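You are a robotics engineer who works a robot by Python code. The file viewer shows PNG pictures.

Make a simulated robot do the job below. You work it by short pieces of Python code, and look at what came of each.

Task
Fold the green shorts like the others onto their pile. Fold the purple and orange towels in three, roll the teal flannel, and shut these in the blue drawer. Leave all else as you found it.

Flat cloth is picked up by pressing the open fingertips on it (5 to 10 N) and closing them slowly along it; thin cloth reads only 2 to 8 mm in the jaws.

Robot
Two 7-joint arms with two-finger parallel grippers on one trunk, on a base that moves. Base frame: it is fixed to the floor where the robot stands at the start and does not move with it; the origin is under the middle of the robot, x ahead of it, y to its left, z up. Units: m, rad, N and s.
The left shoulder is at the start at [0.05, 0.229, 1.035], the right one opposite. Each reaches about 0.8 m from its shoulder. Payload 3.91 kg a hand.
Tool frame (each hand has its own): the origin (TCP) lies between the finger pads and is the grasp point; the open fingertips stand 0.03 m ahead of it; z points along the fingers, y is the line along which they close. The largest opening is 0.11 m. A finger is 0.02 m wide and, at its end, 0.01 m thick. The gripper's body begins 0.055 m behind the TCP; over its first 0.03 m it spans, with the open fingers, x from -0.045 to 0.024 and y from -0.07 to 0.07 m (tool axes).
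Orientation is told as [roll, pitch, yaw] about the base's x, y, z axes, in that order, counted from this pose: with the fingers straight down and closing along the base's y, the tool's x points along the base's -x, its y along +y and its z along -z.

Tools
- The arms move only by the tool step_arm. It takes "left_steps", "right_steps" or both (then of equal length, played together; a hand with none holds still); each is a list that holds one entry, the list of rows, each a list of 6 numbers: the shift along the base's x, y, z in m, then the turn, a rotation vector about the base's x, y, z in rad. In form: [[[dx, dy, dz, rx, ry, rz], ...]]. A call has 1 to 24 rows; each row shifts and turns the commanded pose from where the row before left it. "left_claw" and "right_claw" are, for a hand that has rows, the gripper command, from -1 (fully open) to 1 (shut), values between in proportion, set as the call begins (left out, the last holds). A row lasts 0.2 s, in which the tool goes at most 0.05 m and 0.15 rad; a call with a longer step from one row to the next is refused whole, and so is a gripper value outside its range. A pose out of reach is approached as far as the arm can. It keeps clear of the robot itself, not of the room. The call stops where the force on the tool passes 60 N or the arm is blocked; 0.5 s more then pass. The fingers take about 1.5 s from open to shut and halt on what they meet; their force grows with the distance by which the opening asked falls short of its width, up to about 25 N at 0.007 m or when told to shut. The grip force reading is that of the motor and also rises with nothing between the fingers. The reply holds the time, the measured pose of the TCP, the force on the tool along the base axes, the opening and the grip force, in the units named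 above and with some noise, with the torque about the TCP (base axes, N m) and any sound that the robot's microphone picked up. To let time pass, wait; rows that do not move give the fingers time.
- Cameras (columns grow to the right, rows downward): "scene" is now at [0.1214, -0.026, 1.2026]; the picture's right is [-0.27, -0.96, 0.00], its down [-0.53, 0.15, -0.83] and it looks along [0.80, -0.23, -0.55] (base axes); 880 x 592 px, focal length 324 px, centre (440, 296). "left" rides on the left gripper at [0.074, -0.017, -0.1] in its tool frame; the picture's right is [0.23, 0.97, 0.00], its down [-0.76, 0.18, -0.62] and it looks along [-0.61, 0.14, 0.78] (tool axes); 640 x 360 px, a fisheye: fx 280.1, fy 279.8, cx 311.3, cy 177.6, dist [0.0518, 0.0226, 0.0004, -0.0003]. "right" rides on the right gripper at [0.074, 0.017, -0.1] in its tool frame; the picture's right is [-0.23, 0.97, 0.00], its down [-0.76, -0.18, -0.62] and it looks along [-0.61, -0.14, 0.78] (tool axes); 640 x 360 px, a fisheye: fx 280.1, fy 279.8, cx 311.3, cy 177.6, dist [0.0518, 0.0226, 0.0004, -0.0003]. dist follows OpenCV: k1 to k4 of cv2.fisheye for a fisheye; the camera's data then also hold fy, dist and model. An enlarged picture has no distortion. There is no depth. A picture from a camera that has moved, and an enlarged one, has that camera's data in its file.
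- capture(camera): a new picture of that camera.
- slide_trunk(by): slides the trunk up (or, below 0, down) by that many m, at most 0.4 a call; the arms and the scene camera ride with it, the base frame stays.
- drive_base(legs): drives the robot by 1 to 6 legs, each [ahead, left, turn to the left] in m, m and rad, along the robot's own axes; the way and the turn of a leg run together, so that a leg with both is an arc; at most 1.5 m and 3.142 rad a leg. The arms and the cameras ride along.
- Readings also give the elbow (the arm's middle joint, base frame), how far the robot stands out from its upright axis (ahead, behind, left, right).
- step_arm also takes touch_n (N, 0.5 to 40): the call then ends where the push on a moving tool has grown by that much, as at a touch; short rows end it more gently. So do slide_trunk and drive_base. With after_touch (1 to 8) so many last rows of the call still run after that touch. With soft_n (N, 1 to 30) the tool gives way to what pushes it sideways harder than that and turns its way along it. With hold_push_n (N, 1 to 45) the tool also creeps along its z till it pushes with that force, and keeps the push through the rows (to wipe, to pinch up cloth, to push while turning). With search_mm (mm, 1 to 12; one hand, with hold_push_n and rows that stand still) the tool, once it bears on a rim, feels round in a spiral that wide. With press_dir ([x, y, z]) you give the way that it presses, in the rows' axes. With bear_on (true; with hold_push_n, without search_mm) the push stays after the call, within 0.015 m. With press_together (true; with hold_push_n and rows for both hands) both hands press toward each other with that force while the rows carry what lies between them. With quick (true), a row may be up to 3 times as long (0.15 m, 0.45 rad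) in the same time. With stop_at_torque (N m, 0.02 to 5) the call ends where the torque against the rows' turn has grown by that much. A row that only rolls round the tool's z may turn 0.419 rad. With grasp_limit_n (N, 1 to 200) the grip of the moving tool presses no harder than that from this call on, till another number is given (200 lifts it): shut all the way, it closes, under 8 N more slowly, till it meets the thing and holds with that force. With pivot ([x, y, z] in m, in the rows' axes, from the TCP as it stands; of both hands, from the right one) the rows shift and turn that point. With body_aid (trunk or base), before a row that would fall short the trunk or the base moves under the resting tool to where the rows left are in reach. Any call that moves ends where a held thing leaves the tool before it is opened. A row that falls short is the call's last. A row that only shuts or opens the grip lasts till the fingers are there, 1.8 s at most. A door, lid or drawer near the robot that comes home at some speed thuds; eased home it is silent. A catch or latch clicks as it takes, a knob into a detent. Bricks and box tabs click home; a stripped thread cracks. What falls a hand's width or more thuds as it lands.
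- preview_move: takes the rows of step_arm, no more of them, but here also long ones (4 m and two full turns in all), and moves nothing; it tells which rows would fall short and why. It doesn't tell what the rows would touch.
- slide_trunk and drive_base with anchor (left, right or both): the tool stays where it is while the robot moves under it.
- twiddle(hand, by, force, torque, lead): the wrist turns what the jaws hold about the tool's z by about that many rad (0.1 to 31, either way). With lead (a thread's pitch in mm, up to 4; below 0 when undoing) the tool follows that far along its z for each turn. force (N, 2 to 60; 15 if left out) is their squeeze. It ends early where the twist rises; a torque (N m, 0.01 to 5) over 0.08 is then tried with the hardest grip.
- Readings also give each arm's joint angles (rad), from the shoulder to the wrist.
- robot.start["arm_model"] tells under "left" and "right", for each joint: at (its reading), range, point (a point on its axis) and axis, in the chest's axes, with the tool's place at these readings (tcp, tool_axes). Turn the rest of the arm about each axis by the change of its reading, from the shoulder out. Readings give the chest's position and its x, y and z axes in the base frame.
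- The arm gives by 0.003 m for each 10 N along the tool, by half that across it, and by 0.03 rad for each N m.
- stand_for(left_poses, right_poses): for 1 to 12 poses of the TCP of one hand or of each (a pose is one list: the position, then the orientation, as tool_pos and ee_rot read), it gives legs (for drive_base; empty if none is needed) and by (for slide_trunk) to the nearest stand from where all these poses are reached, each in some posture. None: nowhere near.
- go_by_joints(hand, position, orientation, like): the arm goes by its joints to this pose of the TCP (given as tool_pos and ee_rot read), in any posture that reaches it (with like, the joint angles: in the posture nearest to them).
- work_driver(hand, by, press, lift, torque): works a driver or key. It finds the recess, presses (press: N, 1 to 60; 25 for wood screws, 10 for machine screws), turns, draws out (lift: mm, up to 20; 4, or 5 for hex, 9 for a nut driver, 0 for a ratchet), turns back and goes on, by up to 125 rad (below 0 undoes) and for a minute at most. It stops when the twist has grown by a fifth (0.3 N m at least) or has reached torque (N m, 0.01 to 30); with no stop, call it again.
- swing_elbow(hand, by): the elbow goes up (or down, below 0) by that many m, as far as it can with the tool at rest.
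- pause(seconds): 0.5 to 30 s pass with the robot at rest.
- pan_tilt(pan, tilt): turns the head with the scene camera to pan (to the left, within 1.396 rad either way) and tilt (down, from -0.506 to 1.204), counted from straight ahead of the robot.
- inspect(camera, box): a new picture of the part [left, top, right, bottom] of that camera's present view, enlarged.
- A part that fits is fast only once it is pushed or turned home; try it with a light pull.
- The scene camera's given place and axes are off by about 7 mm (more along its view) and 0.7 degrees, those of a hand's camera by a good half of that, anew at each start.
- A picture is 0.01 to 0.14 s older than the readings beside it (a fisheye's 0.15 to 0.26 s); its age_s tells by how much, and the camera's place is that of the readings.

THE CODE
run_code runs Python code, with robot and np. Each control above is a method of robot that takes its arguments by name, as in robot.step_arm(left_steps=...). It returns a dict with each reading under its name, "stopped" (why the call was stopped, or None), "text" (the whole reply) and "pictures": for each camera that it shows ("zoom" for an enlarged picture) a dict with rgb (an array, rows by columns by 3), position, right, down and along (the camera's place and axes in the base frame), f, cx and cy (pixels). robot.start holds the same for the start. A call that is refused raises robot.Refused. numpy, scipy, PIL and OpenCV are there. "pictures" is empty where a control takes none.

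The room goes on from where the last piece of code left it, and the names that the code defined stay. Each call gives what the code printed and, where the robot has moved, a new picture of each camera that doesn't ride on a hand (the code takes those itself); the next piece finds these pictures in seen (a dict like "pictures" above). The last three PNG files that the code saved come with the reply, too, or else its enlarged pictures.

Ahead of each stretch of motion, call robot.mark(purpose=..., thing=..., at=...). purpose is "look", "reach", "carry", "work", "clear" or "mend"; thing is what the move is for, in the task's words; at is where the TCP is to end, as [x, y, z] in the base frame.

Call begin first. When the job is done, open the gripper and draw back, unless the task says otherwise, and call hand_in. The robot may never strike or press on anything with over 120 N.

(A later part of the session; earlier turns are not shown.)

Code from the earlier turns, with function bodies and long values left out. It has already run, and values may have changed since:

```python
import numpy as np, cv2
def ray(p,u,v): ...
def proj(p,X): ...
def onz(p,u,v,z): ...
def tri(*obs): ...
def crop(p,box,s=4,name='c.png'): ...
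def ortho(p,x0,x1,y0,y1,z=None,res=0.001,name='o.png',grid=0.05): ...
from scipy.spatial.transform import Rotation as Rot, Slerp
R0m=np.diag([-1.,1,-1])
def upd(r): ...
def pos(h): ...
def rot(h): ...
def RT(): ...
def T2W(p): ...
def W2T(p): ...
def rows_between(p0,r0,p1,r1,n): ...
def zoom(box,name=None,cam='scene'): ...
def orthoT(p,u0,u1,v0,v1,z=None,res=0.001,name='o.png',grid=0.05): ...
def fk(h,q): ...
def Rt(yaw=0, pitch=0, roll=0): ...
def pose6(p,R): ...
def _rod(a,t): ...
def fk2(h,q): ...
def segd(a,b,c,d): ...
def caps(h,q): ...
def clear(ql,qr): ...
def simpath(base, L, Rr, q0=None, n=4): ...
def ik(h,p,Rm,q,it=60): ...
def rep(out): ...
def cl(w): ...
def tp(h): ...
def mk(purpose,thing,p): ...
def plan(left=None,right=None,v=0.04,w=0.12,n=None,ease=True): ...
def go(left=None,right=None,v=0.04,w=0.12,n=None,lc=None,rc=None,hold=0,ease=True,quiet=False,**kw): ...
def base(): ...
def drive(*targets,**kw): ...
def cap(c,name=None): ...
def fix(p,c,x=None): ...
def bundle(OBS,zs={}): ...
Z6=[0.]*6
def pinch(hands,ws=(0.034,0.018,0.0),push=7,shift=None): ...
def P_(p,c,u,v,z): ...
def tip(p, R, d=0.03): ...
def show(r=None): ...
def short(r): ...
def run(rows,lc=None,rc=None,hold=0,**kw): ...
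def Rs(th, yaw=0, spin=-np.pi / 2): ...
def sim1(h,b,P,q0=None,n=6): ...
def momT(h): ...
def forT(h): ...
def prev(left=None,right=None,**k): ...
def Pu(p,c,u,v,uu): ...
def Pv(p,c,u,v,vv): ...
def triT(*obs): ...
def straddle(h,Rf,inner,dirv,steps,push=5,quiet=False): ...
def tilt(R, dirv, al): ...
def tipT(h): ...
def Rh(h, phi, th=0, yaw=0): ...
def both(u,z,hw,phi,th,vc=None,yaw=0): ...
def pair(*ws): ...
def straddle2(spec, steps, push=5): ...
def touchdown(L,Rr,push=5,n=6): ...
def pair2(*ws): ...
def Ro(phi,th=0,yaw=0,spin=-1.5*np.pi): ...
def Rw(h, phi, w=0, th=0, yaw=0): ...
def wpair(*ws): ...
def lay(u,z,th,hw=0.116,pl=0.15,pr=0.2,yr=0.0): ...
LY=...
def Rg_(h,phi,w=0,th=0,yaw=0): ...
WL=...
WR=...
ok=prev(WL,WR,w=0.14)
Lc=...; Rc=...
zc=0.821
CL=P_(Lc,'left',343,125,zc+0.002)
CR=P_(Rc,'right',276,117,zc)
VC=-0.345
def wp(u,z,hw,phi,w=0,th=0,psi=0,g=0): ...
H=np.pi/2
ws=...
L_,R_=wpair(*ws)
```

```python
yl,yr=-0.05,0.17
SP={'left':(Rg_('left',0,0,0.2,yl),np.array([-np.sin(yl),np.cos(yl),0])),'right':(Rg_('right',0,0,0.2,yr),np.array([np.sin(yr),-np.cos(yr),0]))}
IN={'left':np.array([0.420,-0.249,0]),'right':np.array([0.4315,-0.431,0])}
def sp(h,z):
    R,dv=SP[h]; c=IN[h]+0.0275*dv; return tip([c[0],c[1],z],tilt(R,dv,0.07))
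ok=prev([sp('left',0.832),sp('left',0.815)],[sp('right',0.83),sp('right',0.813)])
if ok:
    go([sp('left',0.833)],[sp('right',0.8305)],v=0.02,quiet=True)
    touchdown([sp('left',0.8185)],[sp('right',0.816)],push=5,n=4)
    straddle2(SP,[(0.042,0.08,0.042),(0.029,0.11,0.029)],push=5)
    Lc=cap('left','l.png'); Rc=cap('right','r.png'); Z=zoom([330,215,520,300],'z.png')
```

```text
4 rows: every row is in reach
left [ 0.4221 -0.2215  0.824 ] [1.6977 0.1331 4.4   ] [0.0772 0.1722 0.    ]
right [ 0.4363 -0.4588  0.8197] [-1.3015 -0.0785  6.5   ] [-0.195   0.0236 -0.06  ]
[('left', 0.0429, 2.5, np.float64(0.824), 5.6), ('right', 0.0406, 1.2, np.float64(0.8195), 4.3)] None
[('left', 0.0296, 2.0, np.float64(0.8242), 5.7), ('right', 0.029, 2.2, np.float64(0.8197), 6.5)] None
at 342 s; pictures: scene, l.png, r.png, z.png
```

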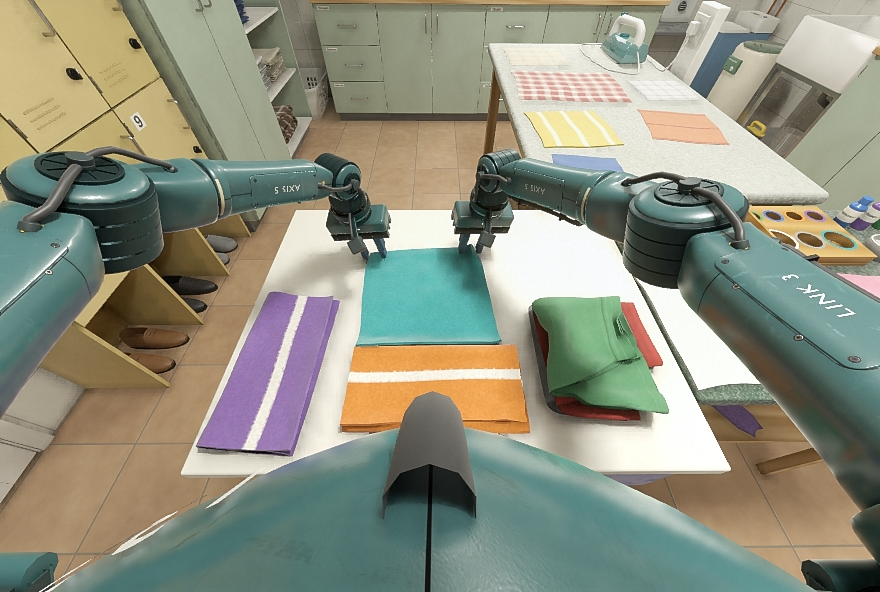

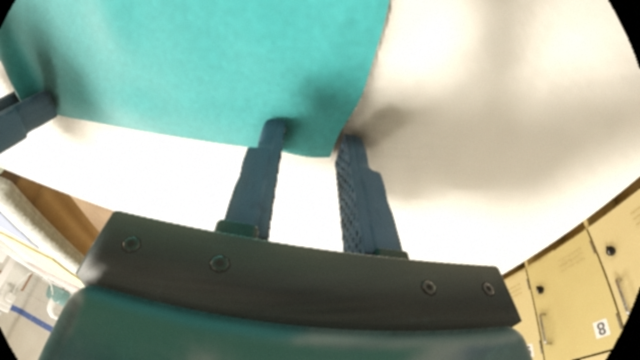

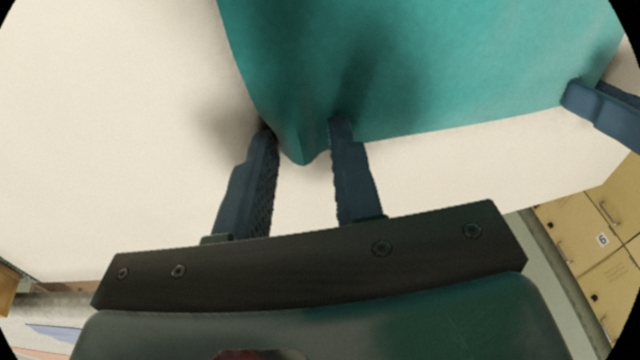

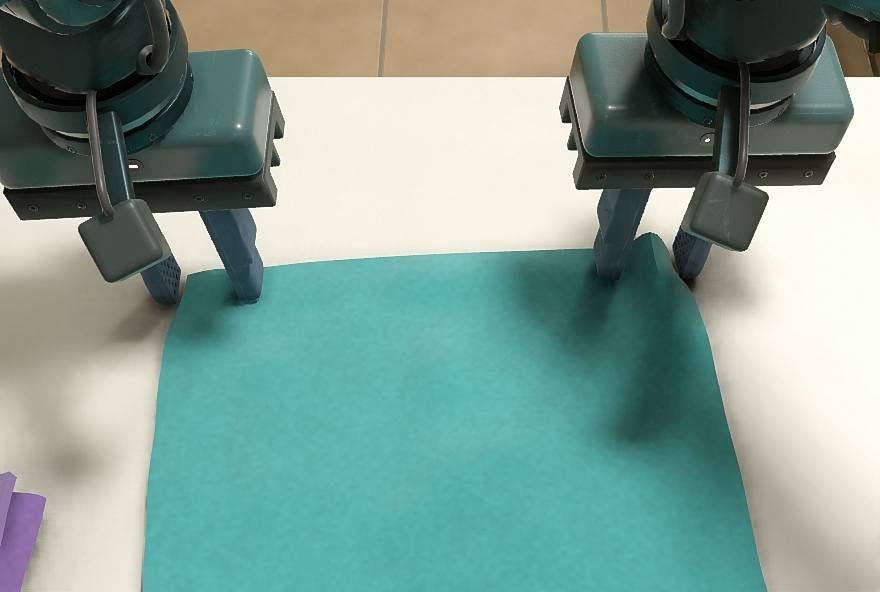

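```python
Zl=zoom([240,80,400,200],'zl.png',cam='left'); Zr=zoom([230,80,390,200],'zr.png',cam='right'); Z=zoom([345,225,405,275],'z.png'); print(momT('left'),momT('right'),forT('left'),forT('right'))
```

```text
[ 0.1862  0.1872 -0.03  ] [-0.2644  0.014   0.01  ] [0.9295 4.9735 5.7   ] [ 0.0133 -5.954   6.5   ]
at 342 s; pictures: zl.png, zr.png, z.png
```

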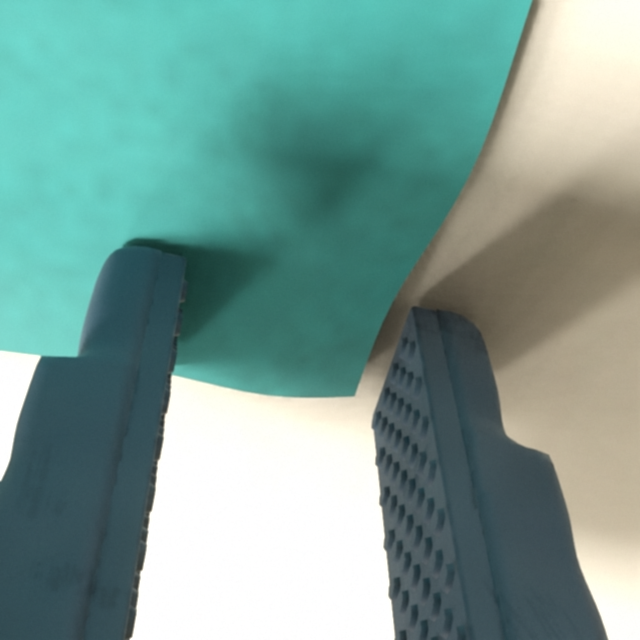

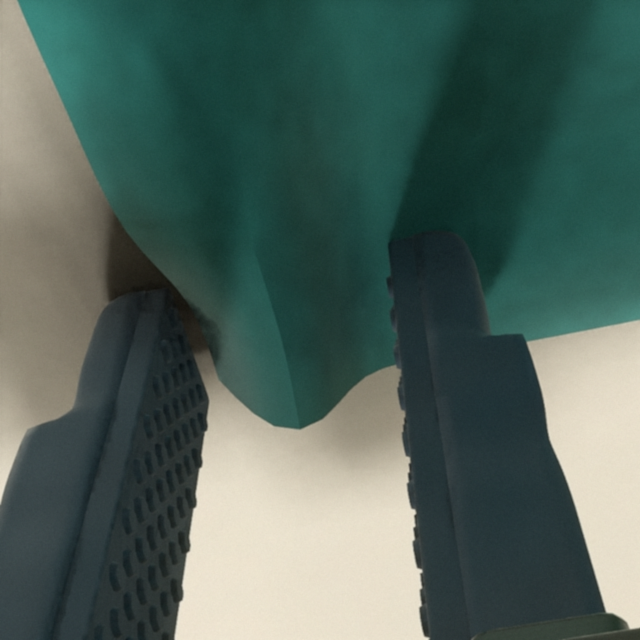

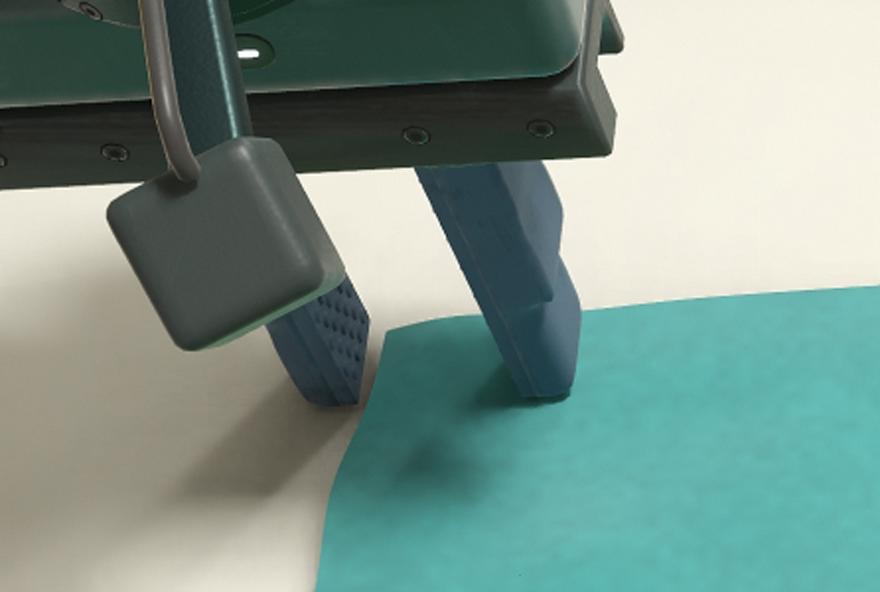

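```python
straddle2(SP,[(0.017,0.14,0.017),(0.007,0.2,0.0)],push=5)
Zl=zoom([240,80,400,200],'zl.png',cam='left'); Zr=zoom([230,80,390,200],'zr.png',cam='right'); Z=zoom([330,215,520,300],'z.png'); show(); print(tipT('left'),tipT('right'))
```

```text
[('left', 0.0159, 0.4, np.float64(0.8239), 5.6), ('right', 0.0159, 1.6, np.float64(0.8197), 5.2)] None
[('left', 0.007, 2.8, np.float64(0.8239), 7.3), ('right', 0.0075, 3.6, np.float64(0.8201), 5.3)] None
left [ 0.4142 -0.2383  0.8527] rpy [-0.21 -0.19 -0.01] F [-0.4, 5.6, 7.3] gap 0.007 2.8 q [ 1.44  0.3  -1.91  0.86 -1.31  0.93 -2.67]
right [ 0.4275 -0.4439  0.8489] rpy [ 0.21 -0.2   0.13] F [0.1, -5.2, 5.3] gap 0.0075 3.6 q [ 1.36  0.1  -1.78  0.59 -1.36  1.02 -2.84]
stopped None t 344.4
[ 0.4196 -0.2446  0.8239] [ 0.4324 -0.437   0.8201]
at 344 s; pictures: scene, zl.png, zr.png, z.png
```

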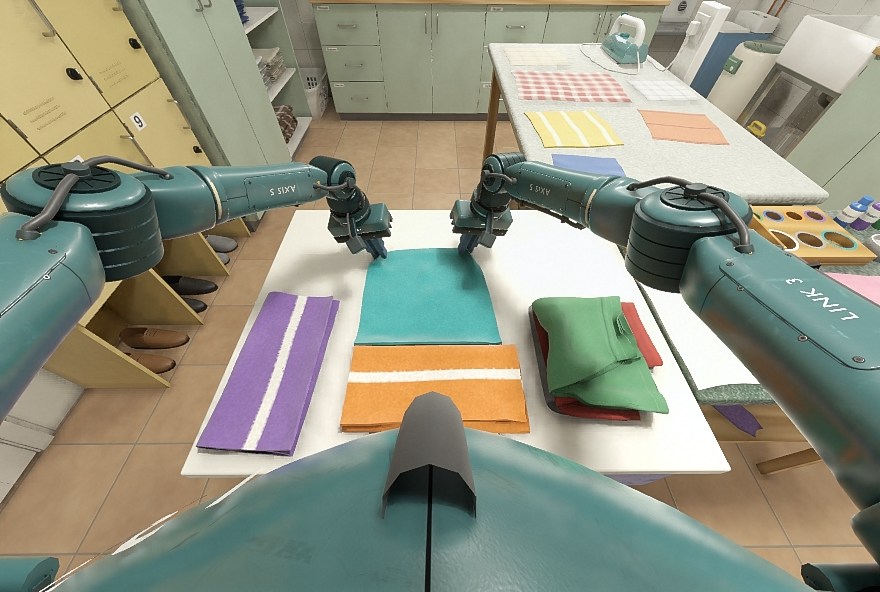

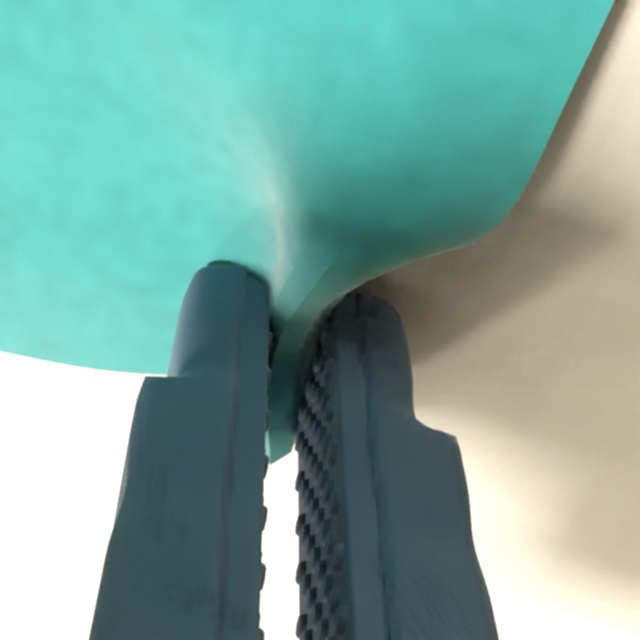

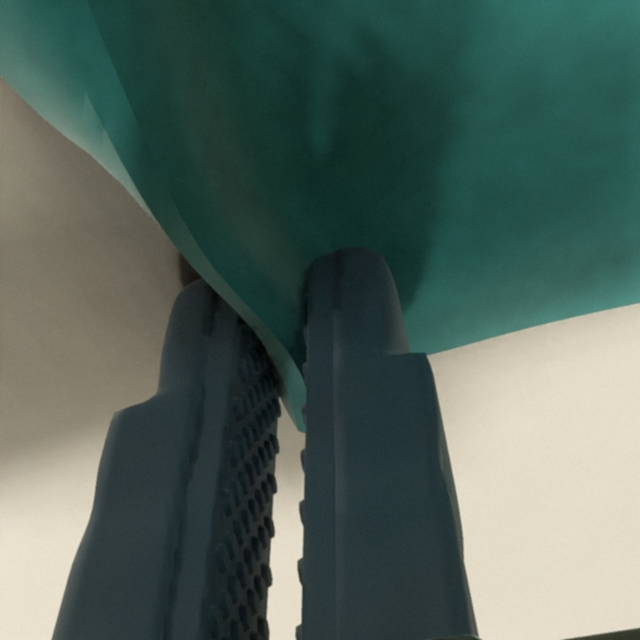

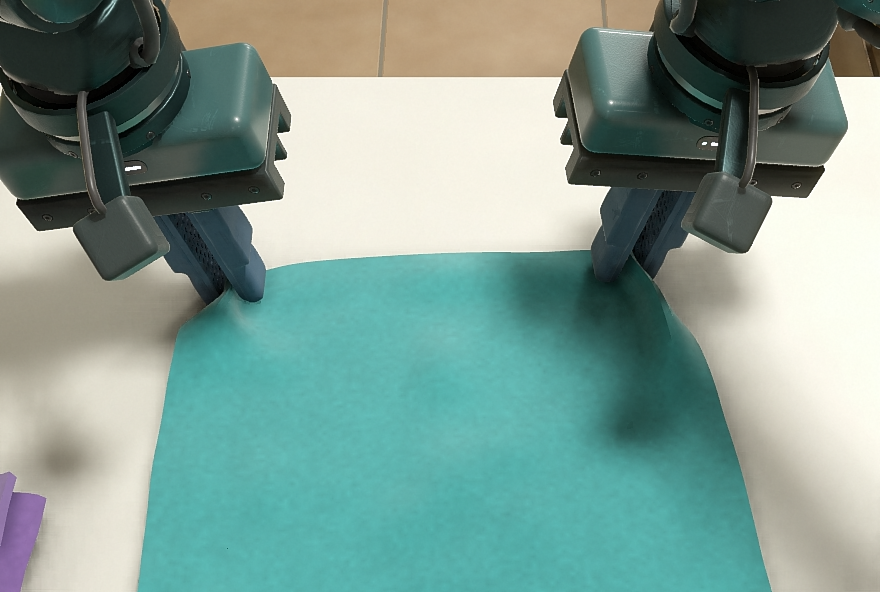

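```python
mk('work','teal flannel',[0.36,-0.5,1.07])
r=upd(robot.step_arm(left_steps=[[Z6]*3],right_steps=[[Z6]*3],left_claw=1.0,right_claw=1.0,grasp_limit_n=200)); show()
VC=-0.341
ws=[(0.422,0.85,0.095,0.28,0.02,0.19,0.09,0.06),(0.41,0.91,0.0945,0.55,0.1,0.15,0.08,0.04),(0.385,1.0,0.094,1.1,0.35,0.05,0.03,0.02),(0.36,1.07,0.094,H,0.8)]
L_,R_=wpair(*ws)
if min(r['left_finger_gap'],r['right_finger_gap'])>0.0015 and prev(L_,R_):
    go(L_,R_,v=0.03)
    Z=zoom([320,60,540,290],'z.png'); Lc=cap('left','l.png'); Rc=cap('right','r.png')
```

```text
left [ 0.4143 -0.2382  0.8527] rpy [-0.21 -0.19 -0.01] F [-0.2, 5.1, 6.5] gap 0.007 3.6 q [ 1.44  0.3  -1.91  0.86 -1.31  0.93 -2.67]
right [ 0.4275 -0.4438  0.8488] rpy [ 0.21 -0.2   0.13] F [-1.3, -4.4, 4.8] gap 0.0075 3.4 q [ 1.36  0.1  -1.77  0.59 -1.36  1.02 -2.84]
stopped None t 345.1
17 rows: every row is in reach
left [ 0.3609 -0.2184  1.0678] rpy [-1.58  0.8  -0.  ] F [0.7, 0.7, 0.2] gap 0.0043 24.9 q [ 1.2   0.69 -1.28  1.02 -0.23  1.27 -2.45]
right [ 0.3596 -0.4635  1.0675] rpy [1.59 0.8  0.  ] F [0.2, -0.3, -0.8] gap 0.0041 25.1 q [ 1.13  0.61 -1.14  1.1  -0.37  1.14 -2.37]
stopped None t 349.0
at 350 s; pictures: scene, z.png, l.png, r.png
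```

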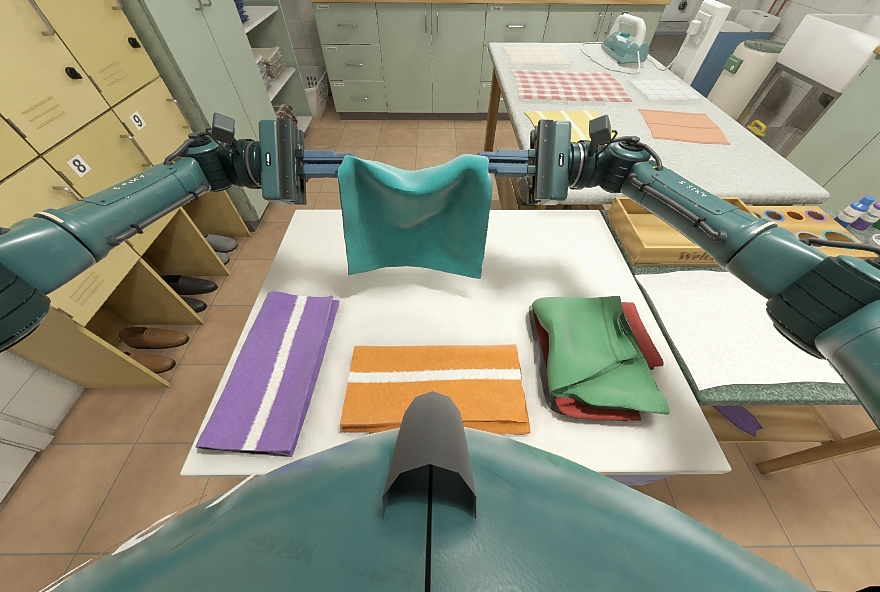

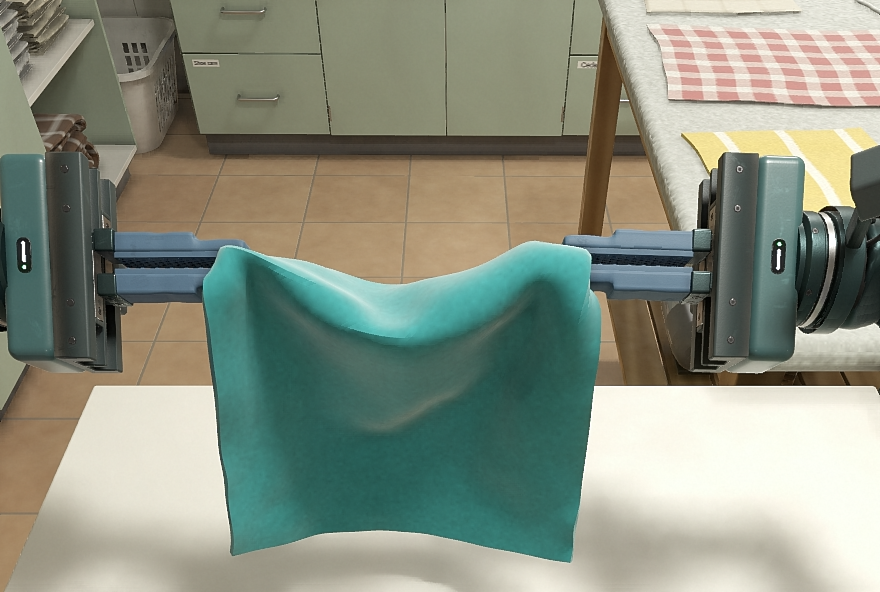

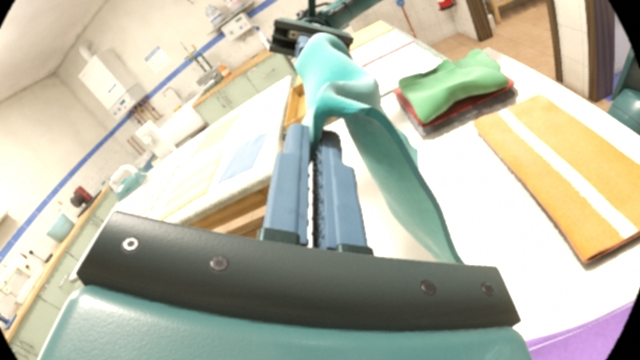

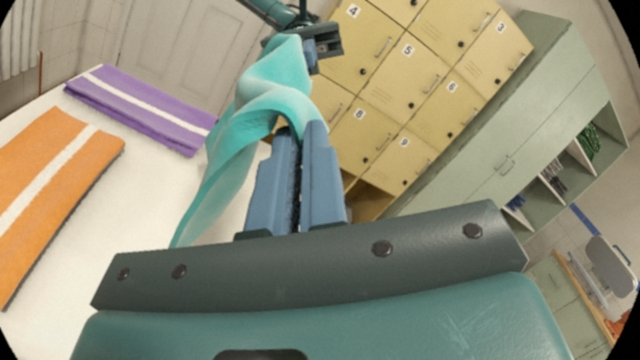

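```python
L_,R_=wpair((0.356,1.07,0.104,H,1.6))
go(L_,R_)
print(forT('left'),forT('right'))
Z=zoom([320,60,540,290],'z.png'); Zl=zoom([220,0,460,240],'zl.png',cam='left'); Zr=zoom([170,0,410,240],'zr.png',cam='right')
```

```text
left [ 0.3558 -0.2082  1.0691] rpy [1.42 1.54 3.  ] F [0.9, -1.6, 0.5] gap 0.0046 24.9 q [ 1.27  0.74 -1.43  1.05 -0.12  1.26 -1.71]
right [ 0.3559 -0.4736  1.0697] rpy [-1.5   1.54 -3.07] F [0.4, 2.0, -0.8] gap 0.0041 25.3 q [ 1.21  0.65 -1.3   1.12 -0.24  1.14 -1.64]
stopped None t 354.1
[ 1.1101 -1.4621  0.5   ] [ 0.1231  2.0359 -0.8   ]
at 355 s; pictures: scene, z.png, zl.png, zr.png
```

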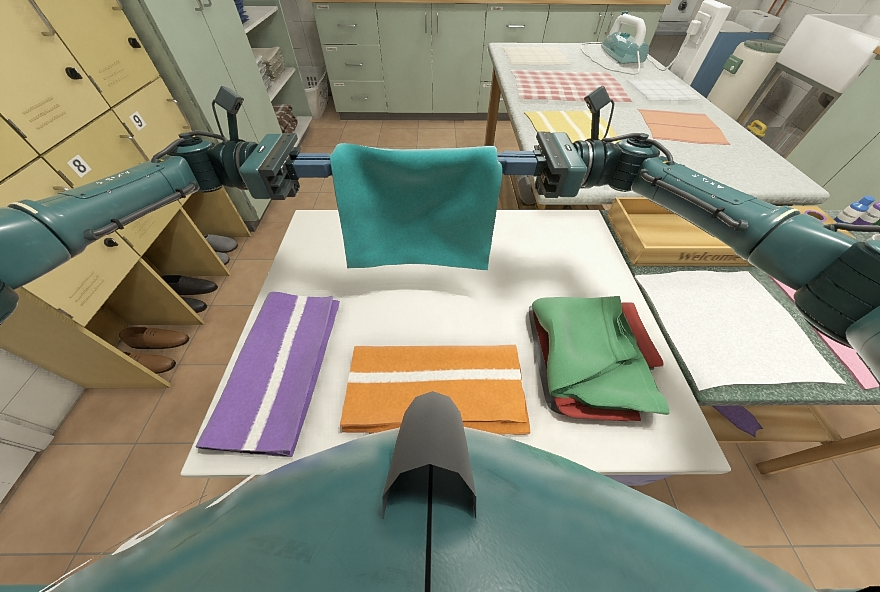

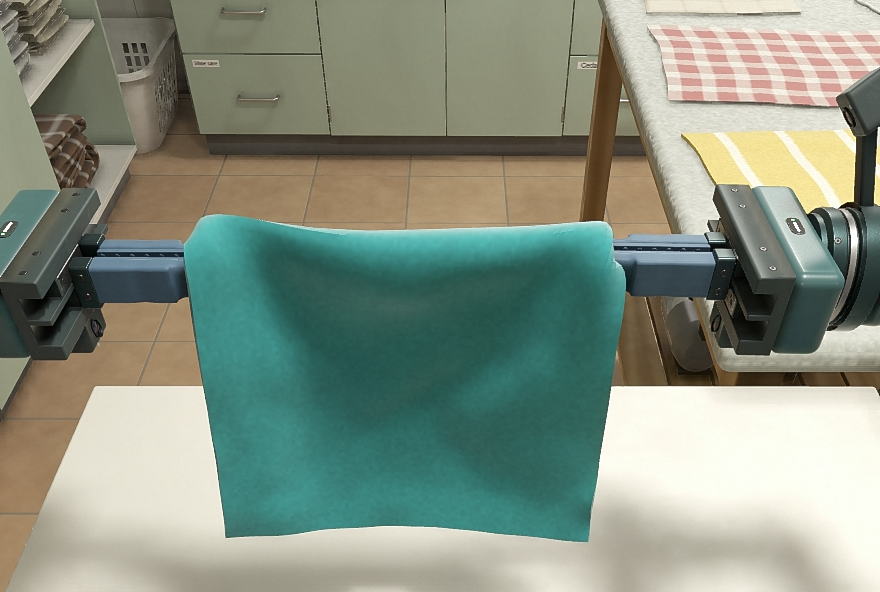

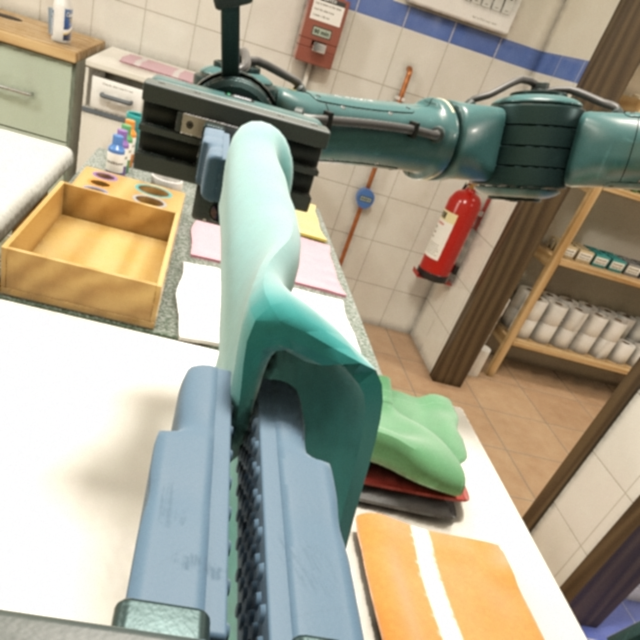

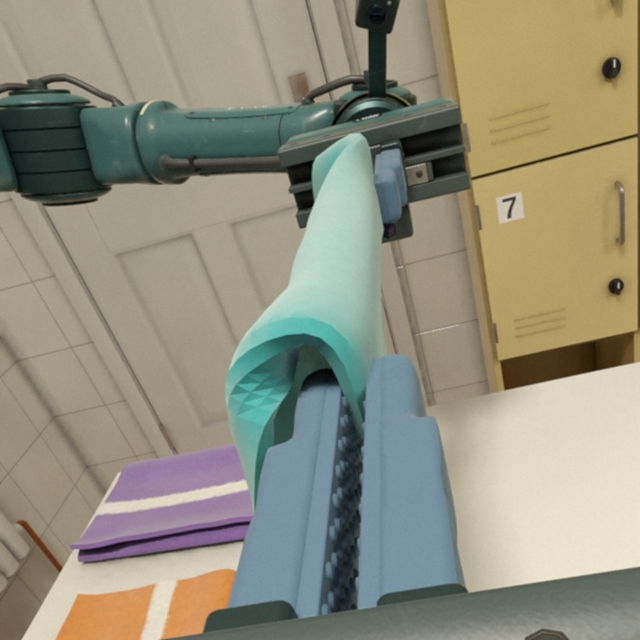

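```python
L_,R_=wpair((0.352,1.06,0.1035,H,2.8),(0.35,1.03,0.1035,H,4.2))
if prev(L_,R_):
    go(L_,R_)
    print(forT('left'),forT('right'))
    Z=zoom([320,80,540,310],'z.png'); Zl=zoom([220,0,460,240],'zl.png',cam='left'); Zr=zoom([170,0,410,240],'zr.png',cam='right')
```

```text
24 rows: every row is in reach
left [ 0.3509 -0.2076  1.0306] rpy [ 1.58 -1.06  3.13] F [0.7, -1.3, 0.1] gap 0.0046 25.2 q [ 1.45  0.69 -1.95  1.    0.3   1.31  0.61]
right [ 0.3499 -0.4754  1.0297] rpy [-1.57 -1.06 -3.14] F [0.2, 2.3, -0.7] gap 0.0038 25.1 q [ 1.41  0.64 -1.85  1.08  0.24  1.16  0.63]
stopped None t 359.8
[ 0.871  -1.1922  0.1   ] [-0.116   2.3058 -0.7   ]
at 360 s; pictures: scene, z.png, zl.png, zr.png
```

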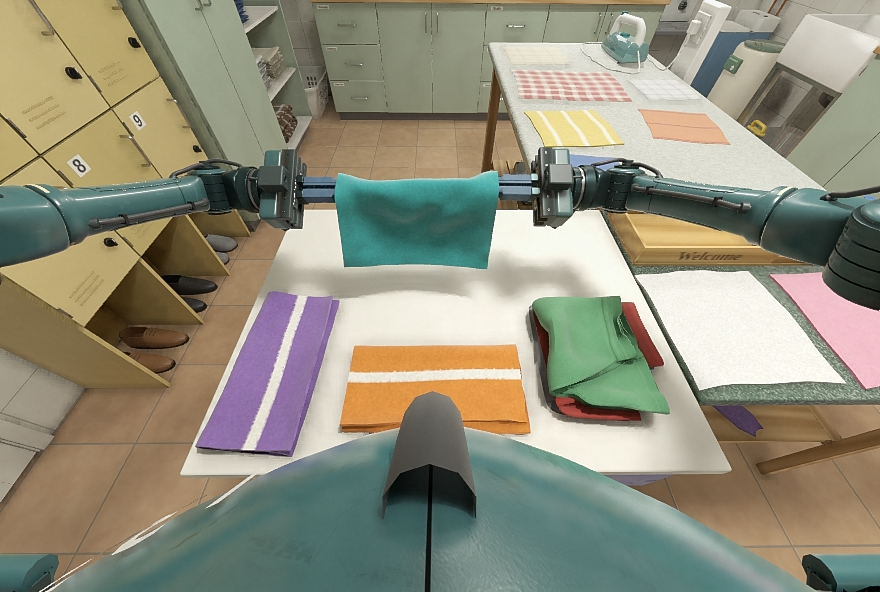

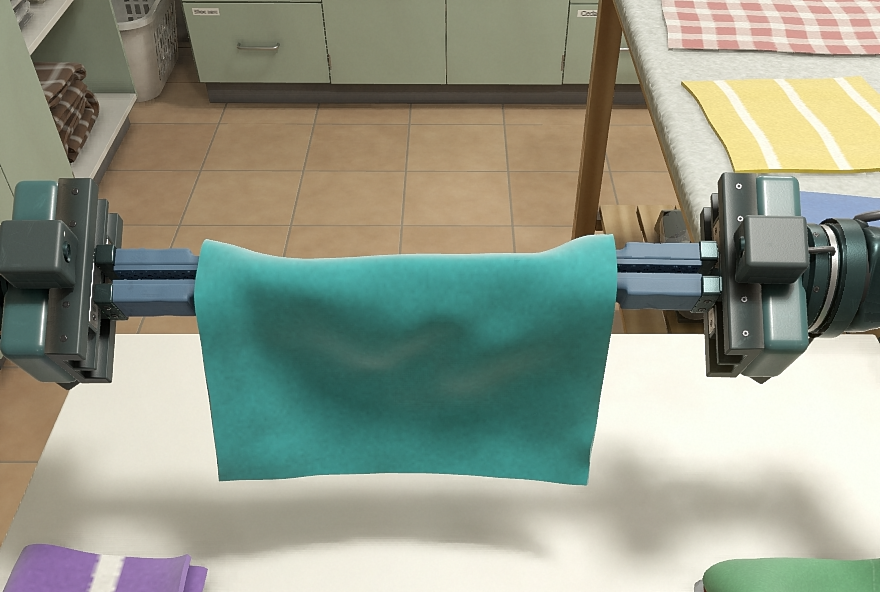

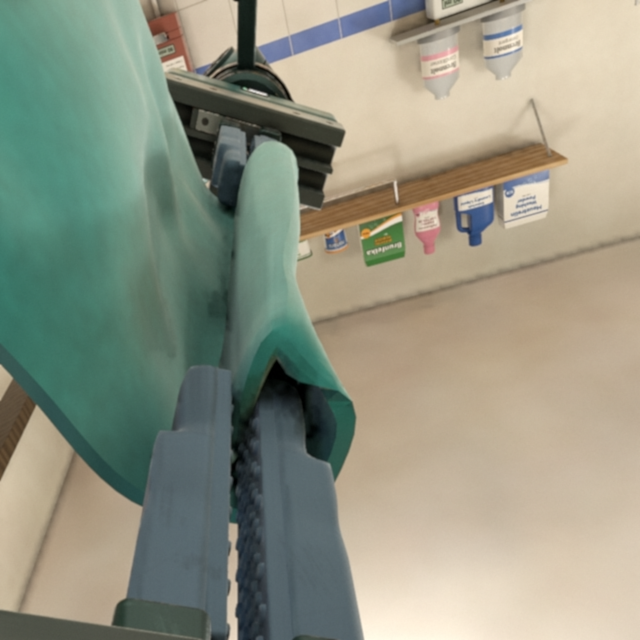

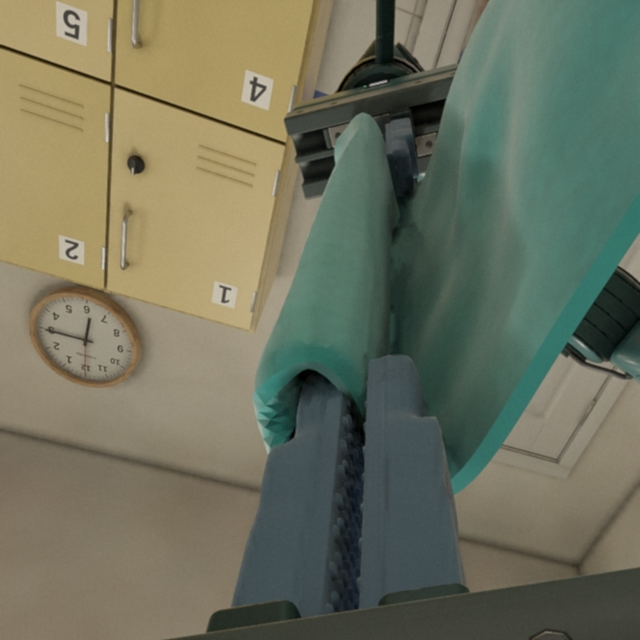

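```python
b=base()
def lowest(h,P):
    p,R=P; M=(RT().inv()*R).as_matrix()@R0m
    pts=np.array([[x,y,z] for x in (-0.045,0.024) for y in (-0.07,0.07) for z in (-0.055,-0.085,-0.11)]+[[0.074+dx,(0.017 if h=='right' else -0.017)+dy,-0.1+dz] for dx in (-0.02,0.025) for dy in (-0.02,0.02) for dz in (-0.03,0.01)])
    Q=p+pts@M.T; i=Q[:,2].argmin(); return Q[i].round(3)
for u in (0.35,0.31):
  for phi,w in ((0.8,5.6),(0.8,5.8),(0.8,6.0),(0.8,6.2),(0.9,6.1)):
    ws=[(0.37,0.99,0.1035,H,5.2),(u+0.05,0.93,0.1035,1.4,w),(u+0.02,0.87,0.1035,1.05,w),(u,0.835,0.1035,phi,w)]
    L_,R_=wpair(*ws); o=simpath(b,L_,R_,n=8)
    print(u,phi,w,[np.round(max(x[:2]),3) for x in o],o[-1][3].round(2),o[-1][4].round(2),lowest('left',L_[-1]),lowest('right',R_[-1]))
```

```text
0.35 0.8 5.6 [np.float64(0.0), np.float64(0.006), np.float64(0.025), np.float64(0.047)] [ 1.23  0.13 -2.42  0.06  0.12  1.45  2.11] [ 1.58  0.35 -2.43  1.03  0.08  0.8   2.14] [ 0.376 -0.128  0.844] [ 0.376 -0.554  0.844]
0.35 0.8 5.8 [np.float64(0.0), np.float64(0.006), np.float64(0.025), np.float64(0.047)] [ 1.23  0.13 -2.43  0.06  0.14  1.45  2.31] [ 1.58  0.35 -2.44  1.03  0.09  0.8   2.34] [ 0.361 -0.126  0.842] [ 0.361 -0.556  0.842]
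0.35 0.8 6.0 [np.float64(0.0), np.float64(0.006), np.float64(0.025), np.float64(0.047)] [ 1.23  0.13 -2.46  0.06  0.17  1.45  2.51] [ 1.58  0.35 -2.45  1.03  0.1   0.8   2.53] [ 0.347 -0.125  0.841] [ 0.347 -0.557  0.841]
0.35 0.8 6.2 [np.float64(0.0), np.float64(0.006), np.float64(0.025), np.float64(0.047)] [ 1.23  0.13 -2.5   0.06  0.21  1.45  2.71] [ 1.58  0.35 -2.46  1.03  0.11  0.8   2.73] [ 0.332 -0.127  0.843] [ 0.332 -0.555  0.843]
0.35 0.9 6.1 [np.float64(0.0), np.float64(0.006), np.float64(0.025), np.float64(0.04)] [ 1.2   0.16 -2.41  0.06  0.22  1.48  2.55] [ 1.53  0.37 -2.43  0.97  0.2   0.87  2.52] [ 0.339 -0.125  0.83 ] [ 0.339 -0.557  0.83 ]
0.31 0.8 5.6 [np.float64(0.0), np.float64(0.0), np.float64(0.0), np.float64(0.0)] [ 1.64  0.55 -2.46  1.25  0.03  0.75  2.07] [ 1.64  0.44 -2.45  1.27  0.07  0.65  2.12] [ 0.336 -0.128  0.844] [ 0.336 -0.554  0.844]
0.31 0.8 5.8 [np.float64(0.0), np.float64(0.0), np.float64(0.0), np.float64(0.0)] [ 1.64  0.54 -2.47  1.25  0.04  0.75  2.26] [ 1.64  0.44 -2.46  1.27  0.08  0.65  2.31] [ 0.321 -0.126  0.842] [ 0.321 -0.556  0.842]
0.31 0.8 6.0 [np.float64(0.0), np.float64(0.0), np.float64(0.0), np.float64(0.0)] [ 1.64  0.54 -2.47  1.25  0.04  0.75  2.46] [ 1.65  0.43 -2.47  1.27  0.09  0.66  2.5 ] [ 0.307 -0.125  0.841] [ 0.307 -0.557  0.841]
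0.31 0.8 6.2 [np.float64(0.0), np.float64(0.0), np.float64(0.0), np.float64(0.0)] [ 1.65  0.54 -2.48  1.25  0.05  0.75  2.66] [ 1.65  0.43 -2.47  1.27  0.1   0.66  2.69] [ 0.292 -0.127  0.843] [ 0.292 -0.555  0.843]
0.31 0.9 6.1 [np.float64(0.0), np.float64(0.0), np.float64(0.0), np.float64(0.0)] [ 1.59  0.56 -2.46  1.19  0.16  0.83  2.44] [ 1.59  0.46 -2.44  1.23  0.21  0.72  2.47] [ 0.299 -0.125  0.83 ] [ 0.299 -0.557  0.83 ]
at 360 s; pictures: none, as the robot has not moved
```

```python
ws1=[(0.35,1.005,0.103,H,5.3),(0.355,0.985,0.103,H,6.3)]
ws2=[(0.385,0.965,0.102,1.2,6.3),(0.41,0.94,0.101,0.9,6.3),(0.40,0.915,0.101,0.85,6.3),(0.365,0.872,0.101,0.8,6.3),(0.33,0.836,0.101,0.75,6.3)]
L_,R_=wpair(*(ws1+ws2)); rep(simpath(base(),L_,R_,n=8)); print(lowest('left',L_[-1]),lowest('right',R_[-1]))
prev(L_,R_)
L_,R_=wpair(*ws1)
if prev(L_,R_):
    go(L_,R_)
    print(forT('left'),forT('right'))
    Z=zoom([320,130,540,330],'z.png'); Zl=zoom([220,0,460,240],'zl.png',cam='left'); Zr=zoom([170,0,410,240],'zr.png',cam='right')
```

```text
[0.    0.    0.176] [ 1.49  0.63 -2.15  0.96  0.47  1.35  1.6 ] [ 1.46  0.58 -2.06  1.04  0.44  1.21  1.6 ]
   [0.    0.    0.176] [ 1.49  0.55 -2.31  0.86  0.62  1.43  2.53] [ 1.48  0.5  -2.24  0.95  0.6   1.28  2.52]
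   [0.    0.    0.173] [ 1.61  0.46 -2.42  0.8   0.41  1.28  2.7 ] [ 1.63  0.4  -2.39  0.88  0.42  1.15  2.71]
   [0.    0.    0.168] [ 1.63  0.34 -2.46  0.67  0.19  1.22  2.87] [ 1.66  0.26 -2.47  0.72  0.22  1.11  2.91]
   [0.    0.    0.167] [ 1.63  0.35 -2.47  0.75  0.14  1.14  2.86] [ 1.65  0.27 -2.47  0.79  0.17  1.04  2.91]
   [0.    0.    0.166] [ 1.65  0.43 -2.47  0.98  0.08  0.95  2.83] [ 1.65  0.33 -2.47  1.01  0.11  0.85  2.89]
   [0.    0.    0.166] [ 1.64  0.48 -2.48  1.16  0.01  0.78  2.83] [ 1.65  0.37 -2.47  1.18  0.05  0.7   2.88]
[ 0.374 -0.13   0.85 ] [ 0.374 -0.552  0.85 ]
29 rows: every row is in reach
20 rows: every row is in reach
left [ 0.354  -0.2071  0.984 ] rpy [-1.58  0.02  0.  ] F [0.6, -0.2, 0.2] gap 0.0043 25.1 q [ 1.44  0.57 -2.2   0.85  0.53  1.42  2.56]
right [ 0.3551 -0.4738  0.9845] rpy [1.57 0.02 0.  ] F [0.0, 0.9, -0.7] gap 0.0038 25.0 q [ 1.46  0.51 -2.18  0.94  0.54  1.27  2.54]
stopped None t 364.7
[ 0.6217 -0.1162  0.2   ] [-0.1229  0.8916 -0.7   ]
at 365 s; pictures: scene, z.png, zl.png, zr.png
```

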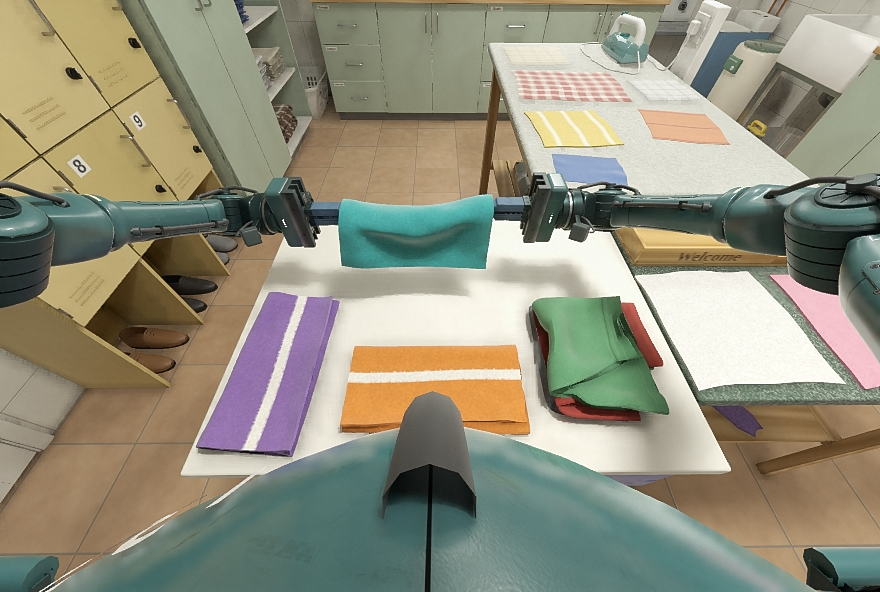

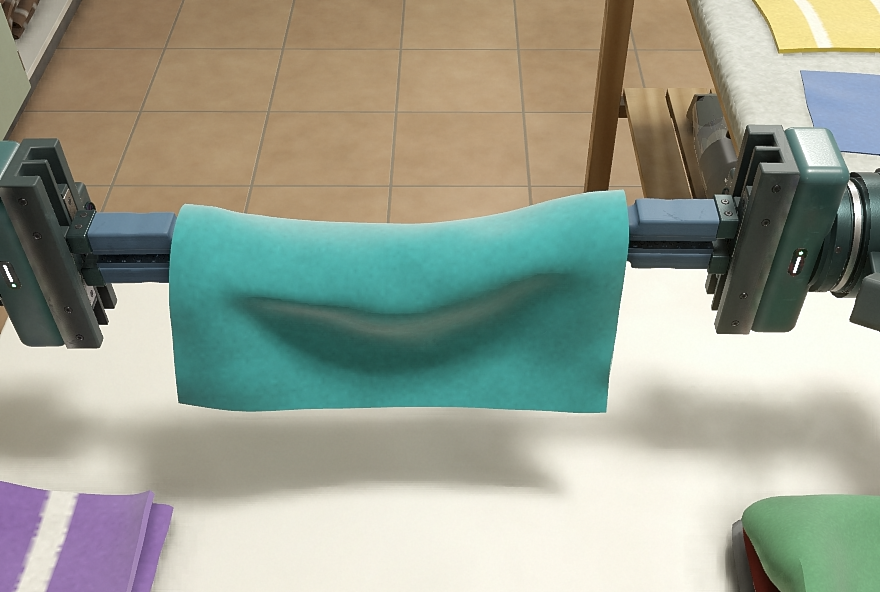

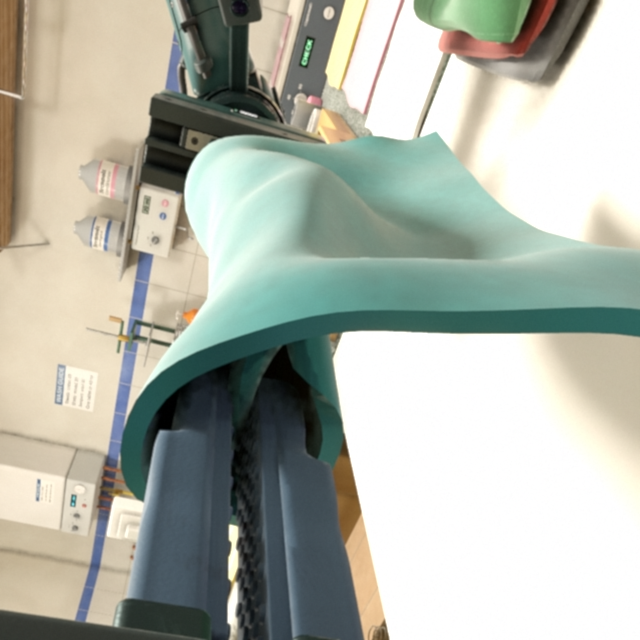

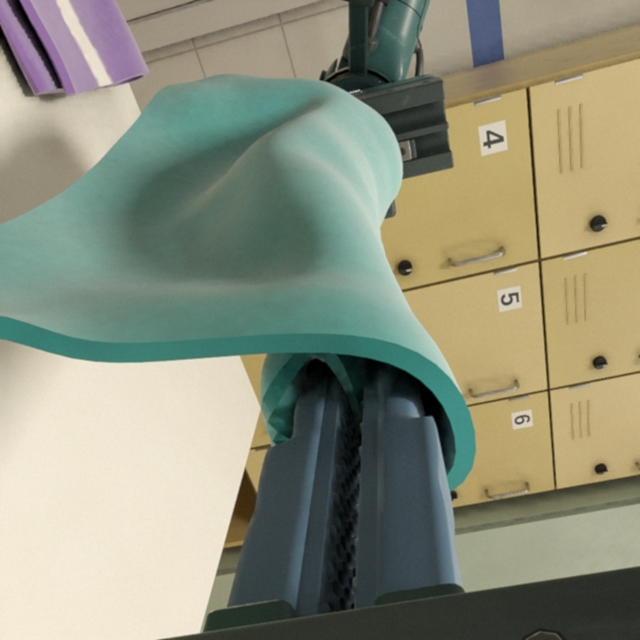

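```python
print(Pu(Z,'scene',178,403,0.335),Pu(Z,'scene',607,412,0.335))
ws2=[(0.385,0.968,0.104,1.2,6.3),(0.41,0.942,0.104,0.9,6.3),(0.397,0.915,0.104,0.85,6.3),(0.362,0.872,0.104,0.8,6.3),(0.328,0.84,0.104,0.75,6.3)]
L_,R_=wpair(*ws2)
mk('work','teal flannel',L_[-1][0])
if prev(L_,R_,v=0.02):
    go(L_,R_,v=0.02)
    print(forT('left'),forT('right'))
    Z=zoom([320,210,540,350],'z.png'); Zl=zoom([200,0,480,280],'zl.png',cam='left'); Zr=zoom([150,0,430,280],'zr.png',cam='right')
```

```text
[ 0.335  -0.1902  0.8776] [ 0.335  -0.4683  0.868 ]
15 rows: every row is in reach
left [ 0.3279 -0.2164  0.8629] rpy [-0.75  0.02  0.02] F [0.9, -1.3, 0.5] gap 0.0043 25.3 q [ 1.62  0.51 -2.41  1.16 -0.08  0.8   2.88]
right [ 0.3276 -0.4663  0.8622] rpy [ 0.76  0.01 -0.01] F [0.2, 1.6, -0.4] gap 0.0038 25.5 q [ 1.62  0.41 -2.4   1.18 -0.05  0.7   2.94]
stopped None t 368.5
[ 1.0691 -1.1649  0.5   ] [-0.0204  1.6123 -0.4   ]
at 368 s; pictures: scene, z.png, zl.png, zr.png
```

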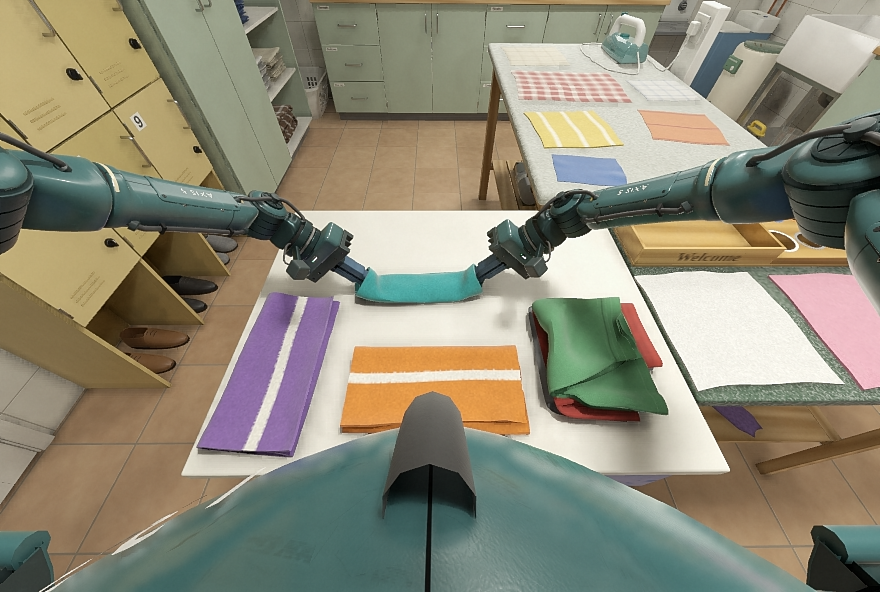

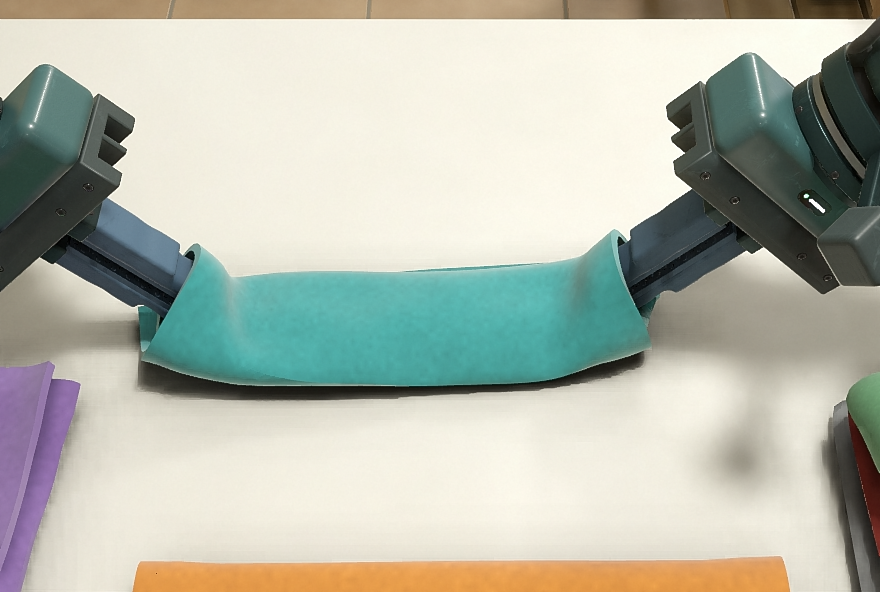

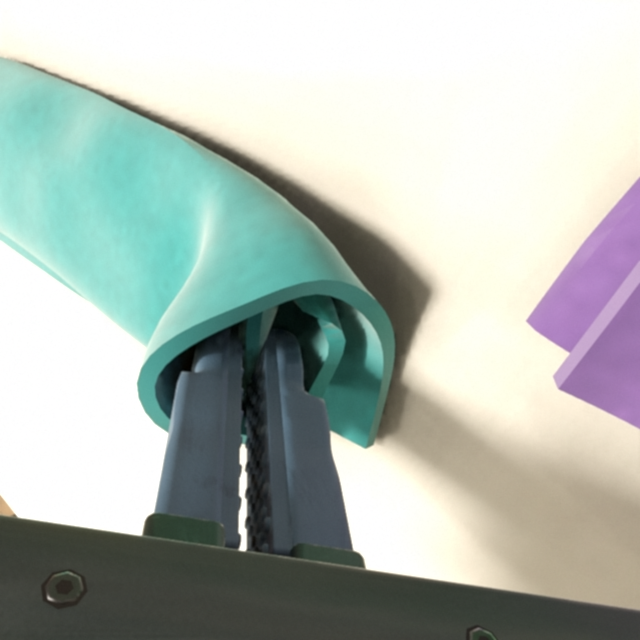

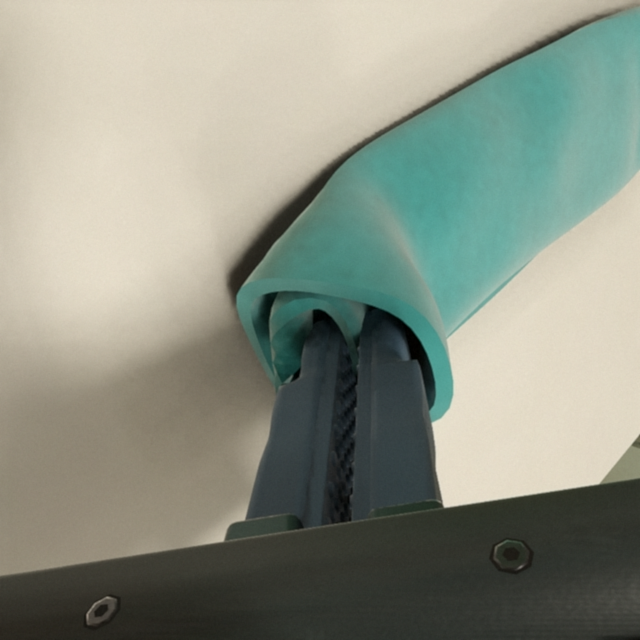

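```python
for px in ((140,307),(143,362),(540,263),(410,270),(657,296)): print(px,P_(Z,'scene',*px,0.822))
print('left tail corner',P_(Zl,'left',372,445,0.825))
t=tipT('right'); R=rot('right')
W=[tip(t+[0,-0.018,0.014],R),tip(t+[0,-0.042,0.034],R)]
mk('clear','teal flannel',W[-1][0])
if prev(None,W):
    run({'right':[Z6]*1},rc=cl(0.012))
    go(None,W,v=0.012)
    Z=zoom([320,210,540,350],'z.png'); Zr=zoom([150,0,430,280],'zr.png',cam='right')
```

```text
(140, 307) [ 0.3428 -0.2034  0.822 ]
(143, 362) [ 0.3066 -0.2104  0.822 ]
(540, 263) [ 0.3728 -0.4109  0.822 ]
(410, 270) [ 0.3681 -0.3419  0.822 ]
(657, 296) [ 0.3492 -0.4709  0.822 ]
left tail corner [ 0.3395 -0.1985  0.825 ]
4 rows: every row is in reach
left [ 0.3281 -0.2162  0.8631] rpy [-0.75  0.02  0.01] F [1.1, 0.3, 0.2] gap 0.0043 24.9 q [ 1.62  0.51 -2.42  1.16 -0.08  0.8   2.88]
right [ 0.3278 -0.5089  0.8962] rpy [ 0.76  0.01 -0.01] F [0.0, -0.2, -0.3] gap 0.0116 0.0 q [ 1.71  0.52 -2.43  1.24 -0.08  0.77  2.94]
stopped None t 370.8
at 371 s; pictures: scene, z.png, zr.png
```

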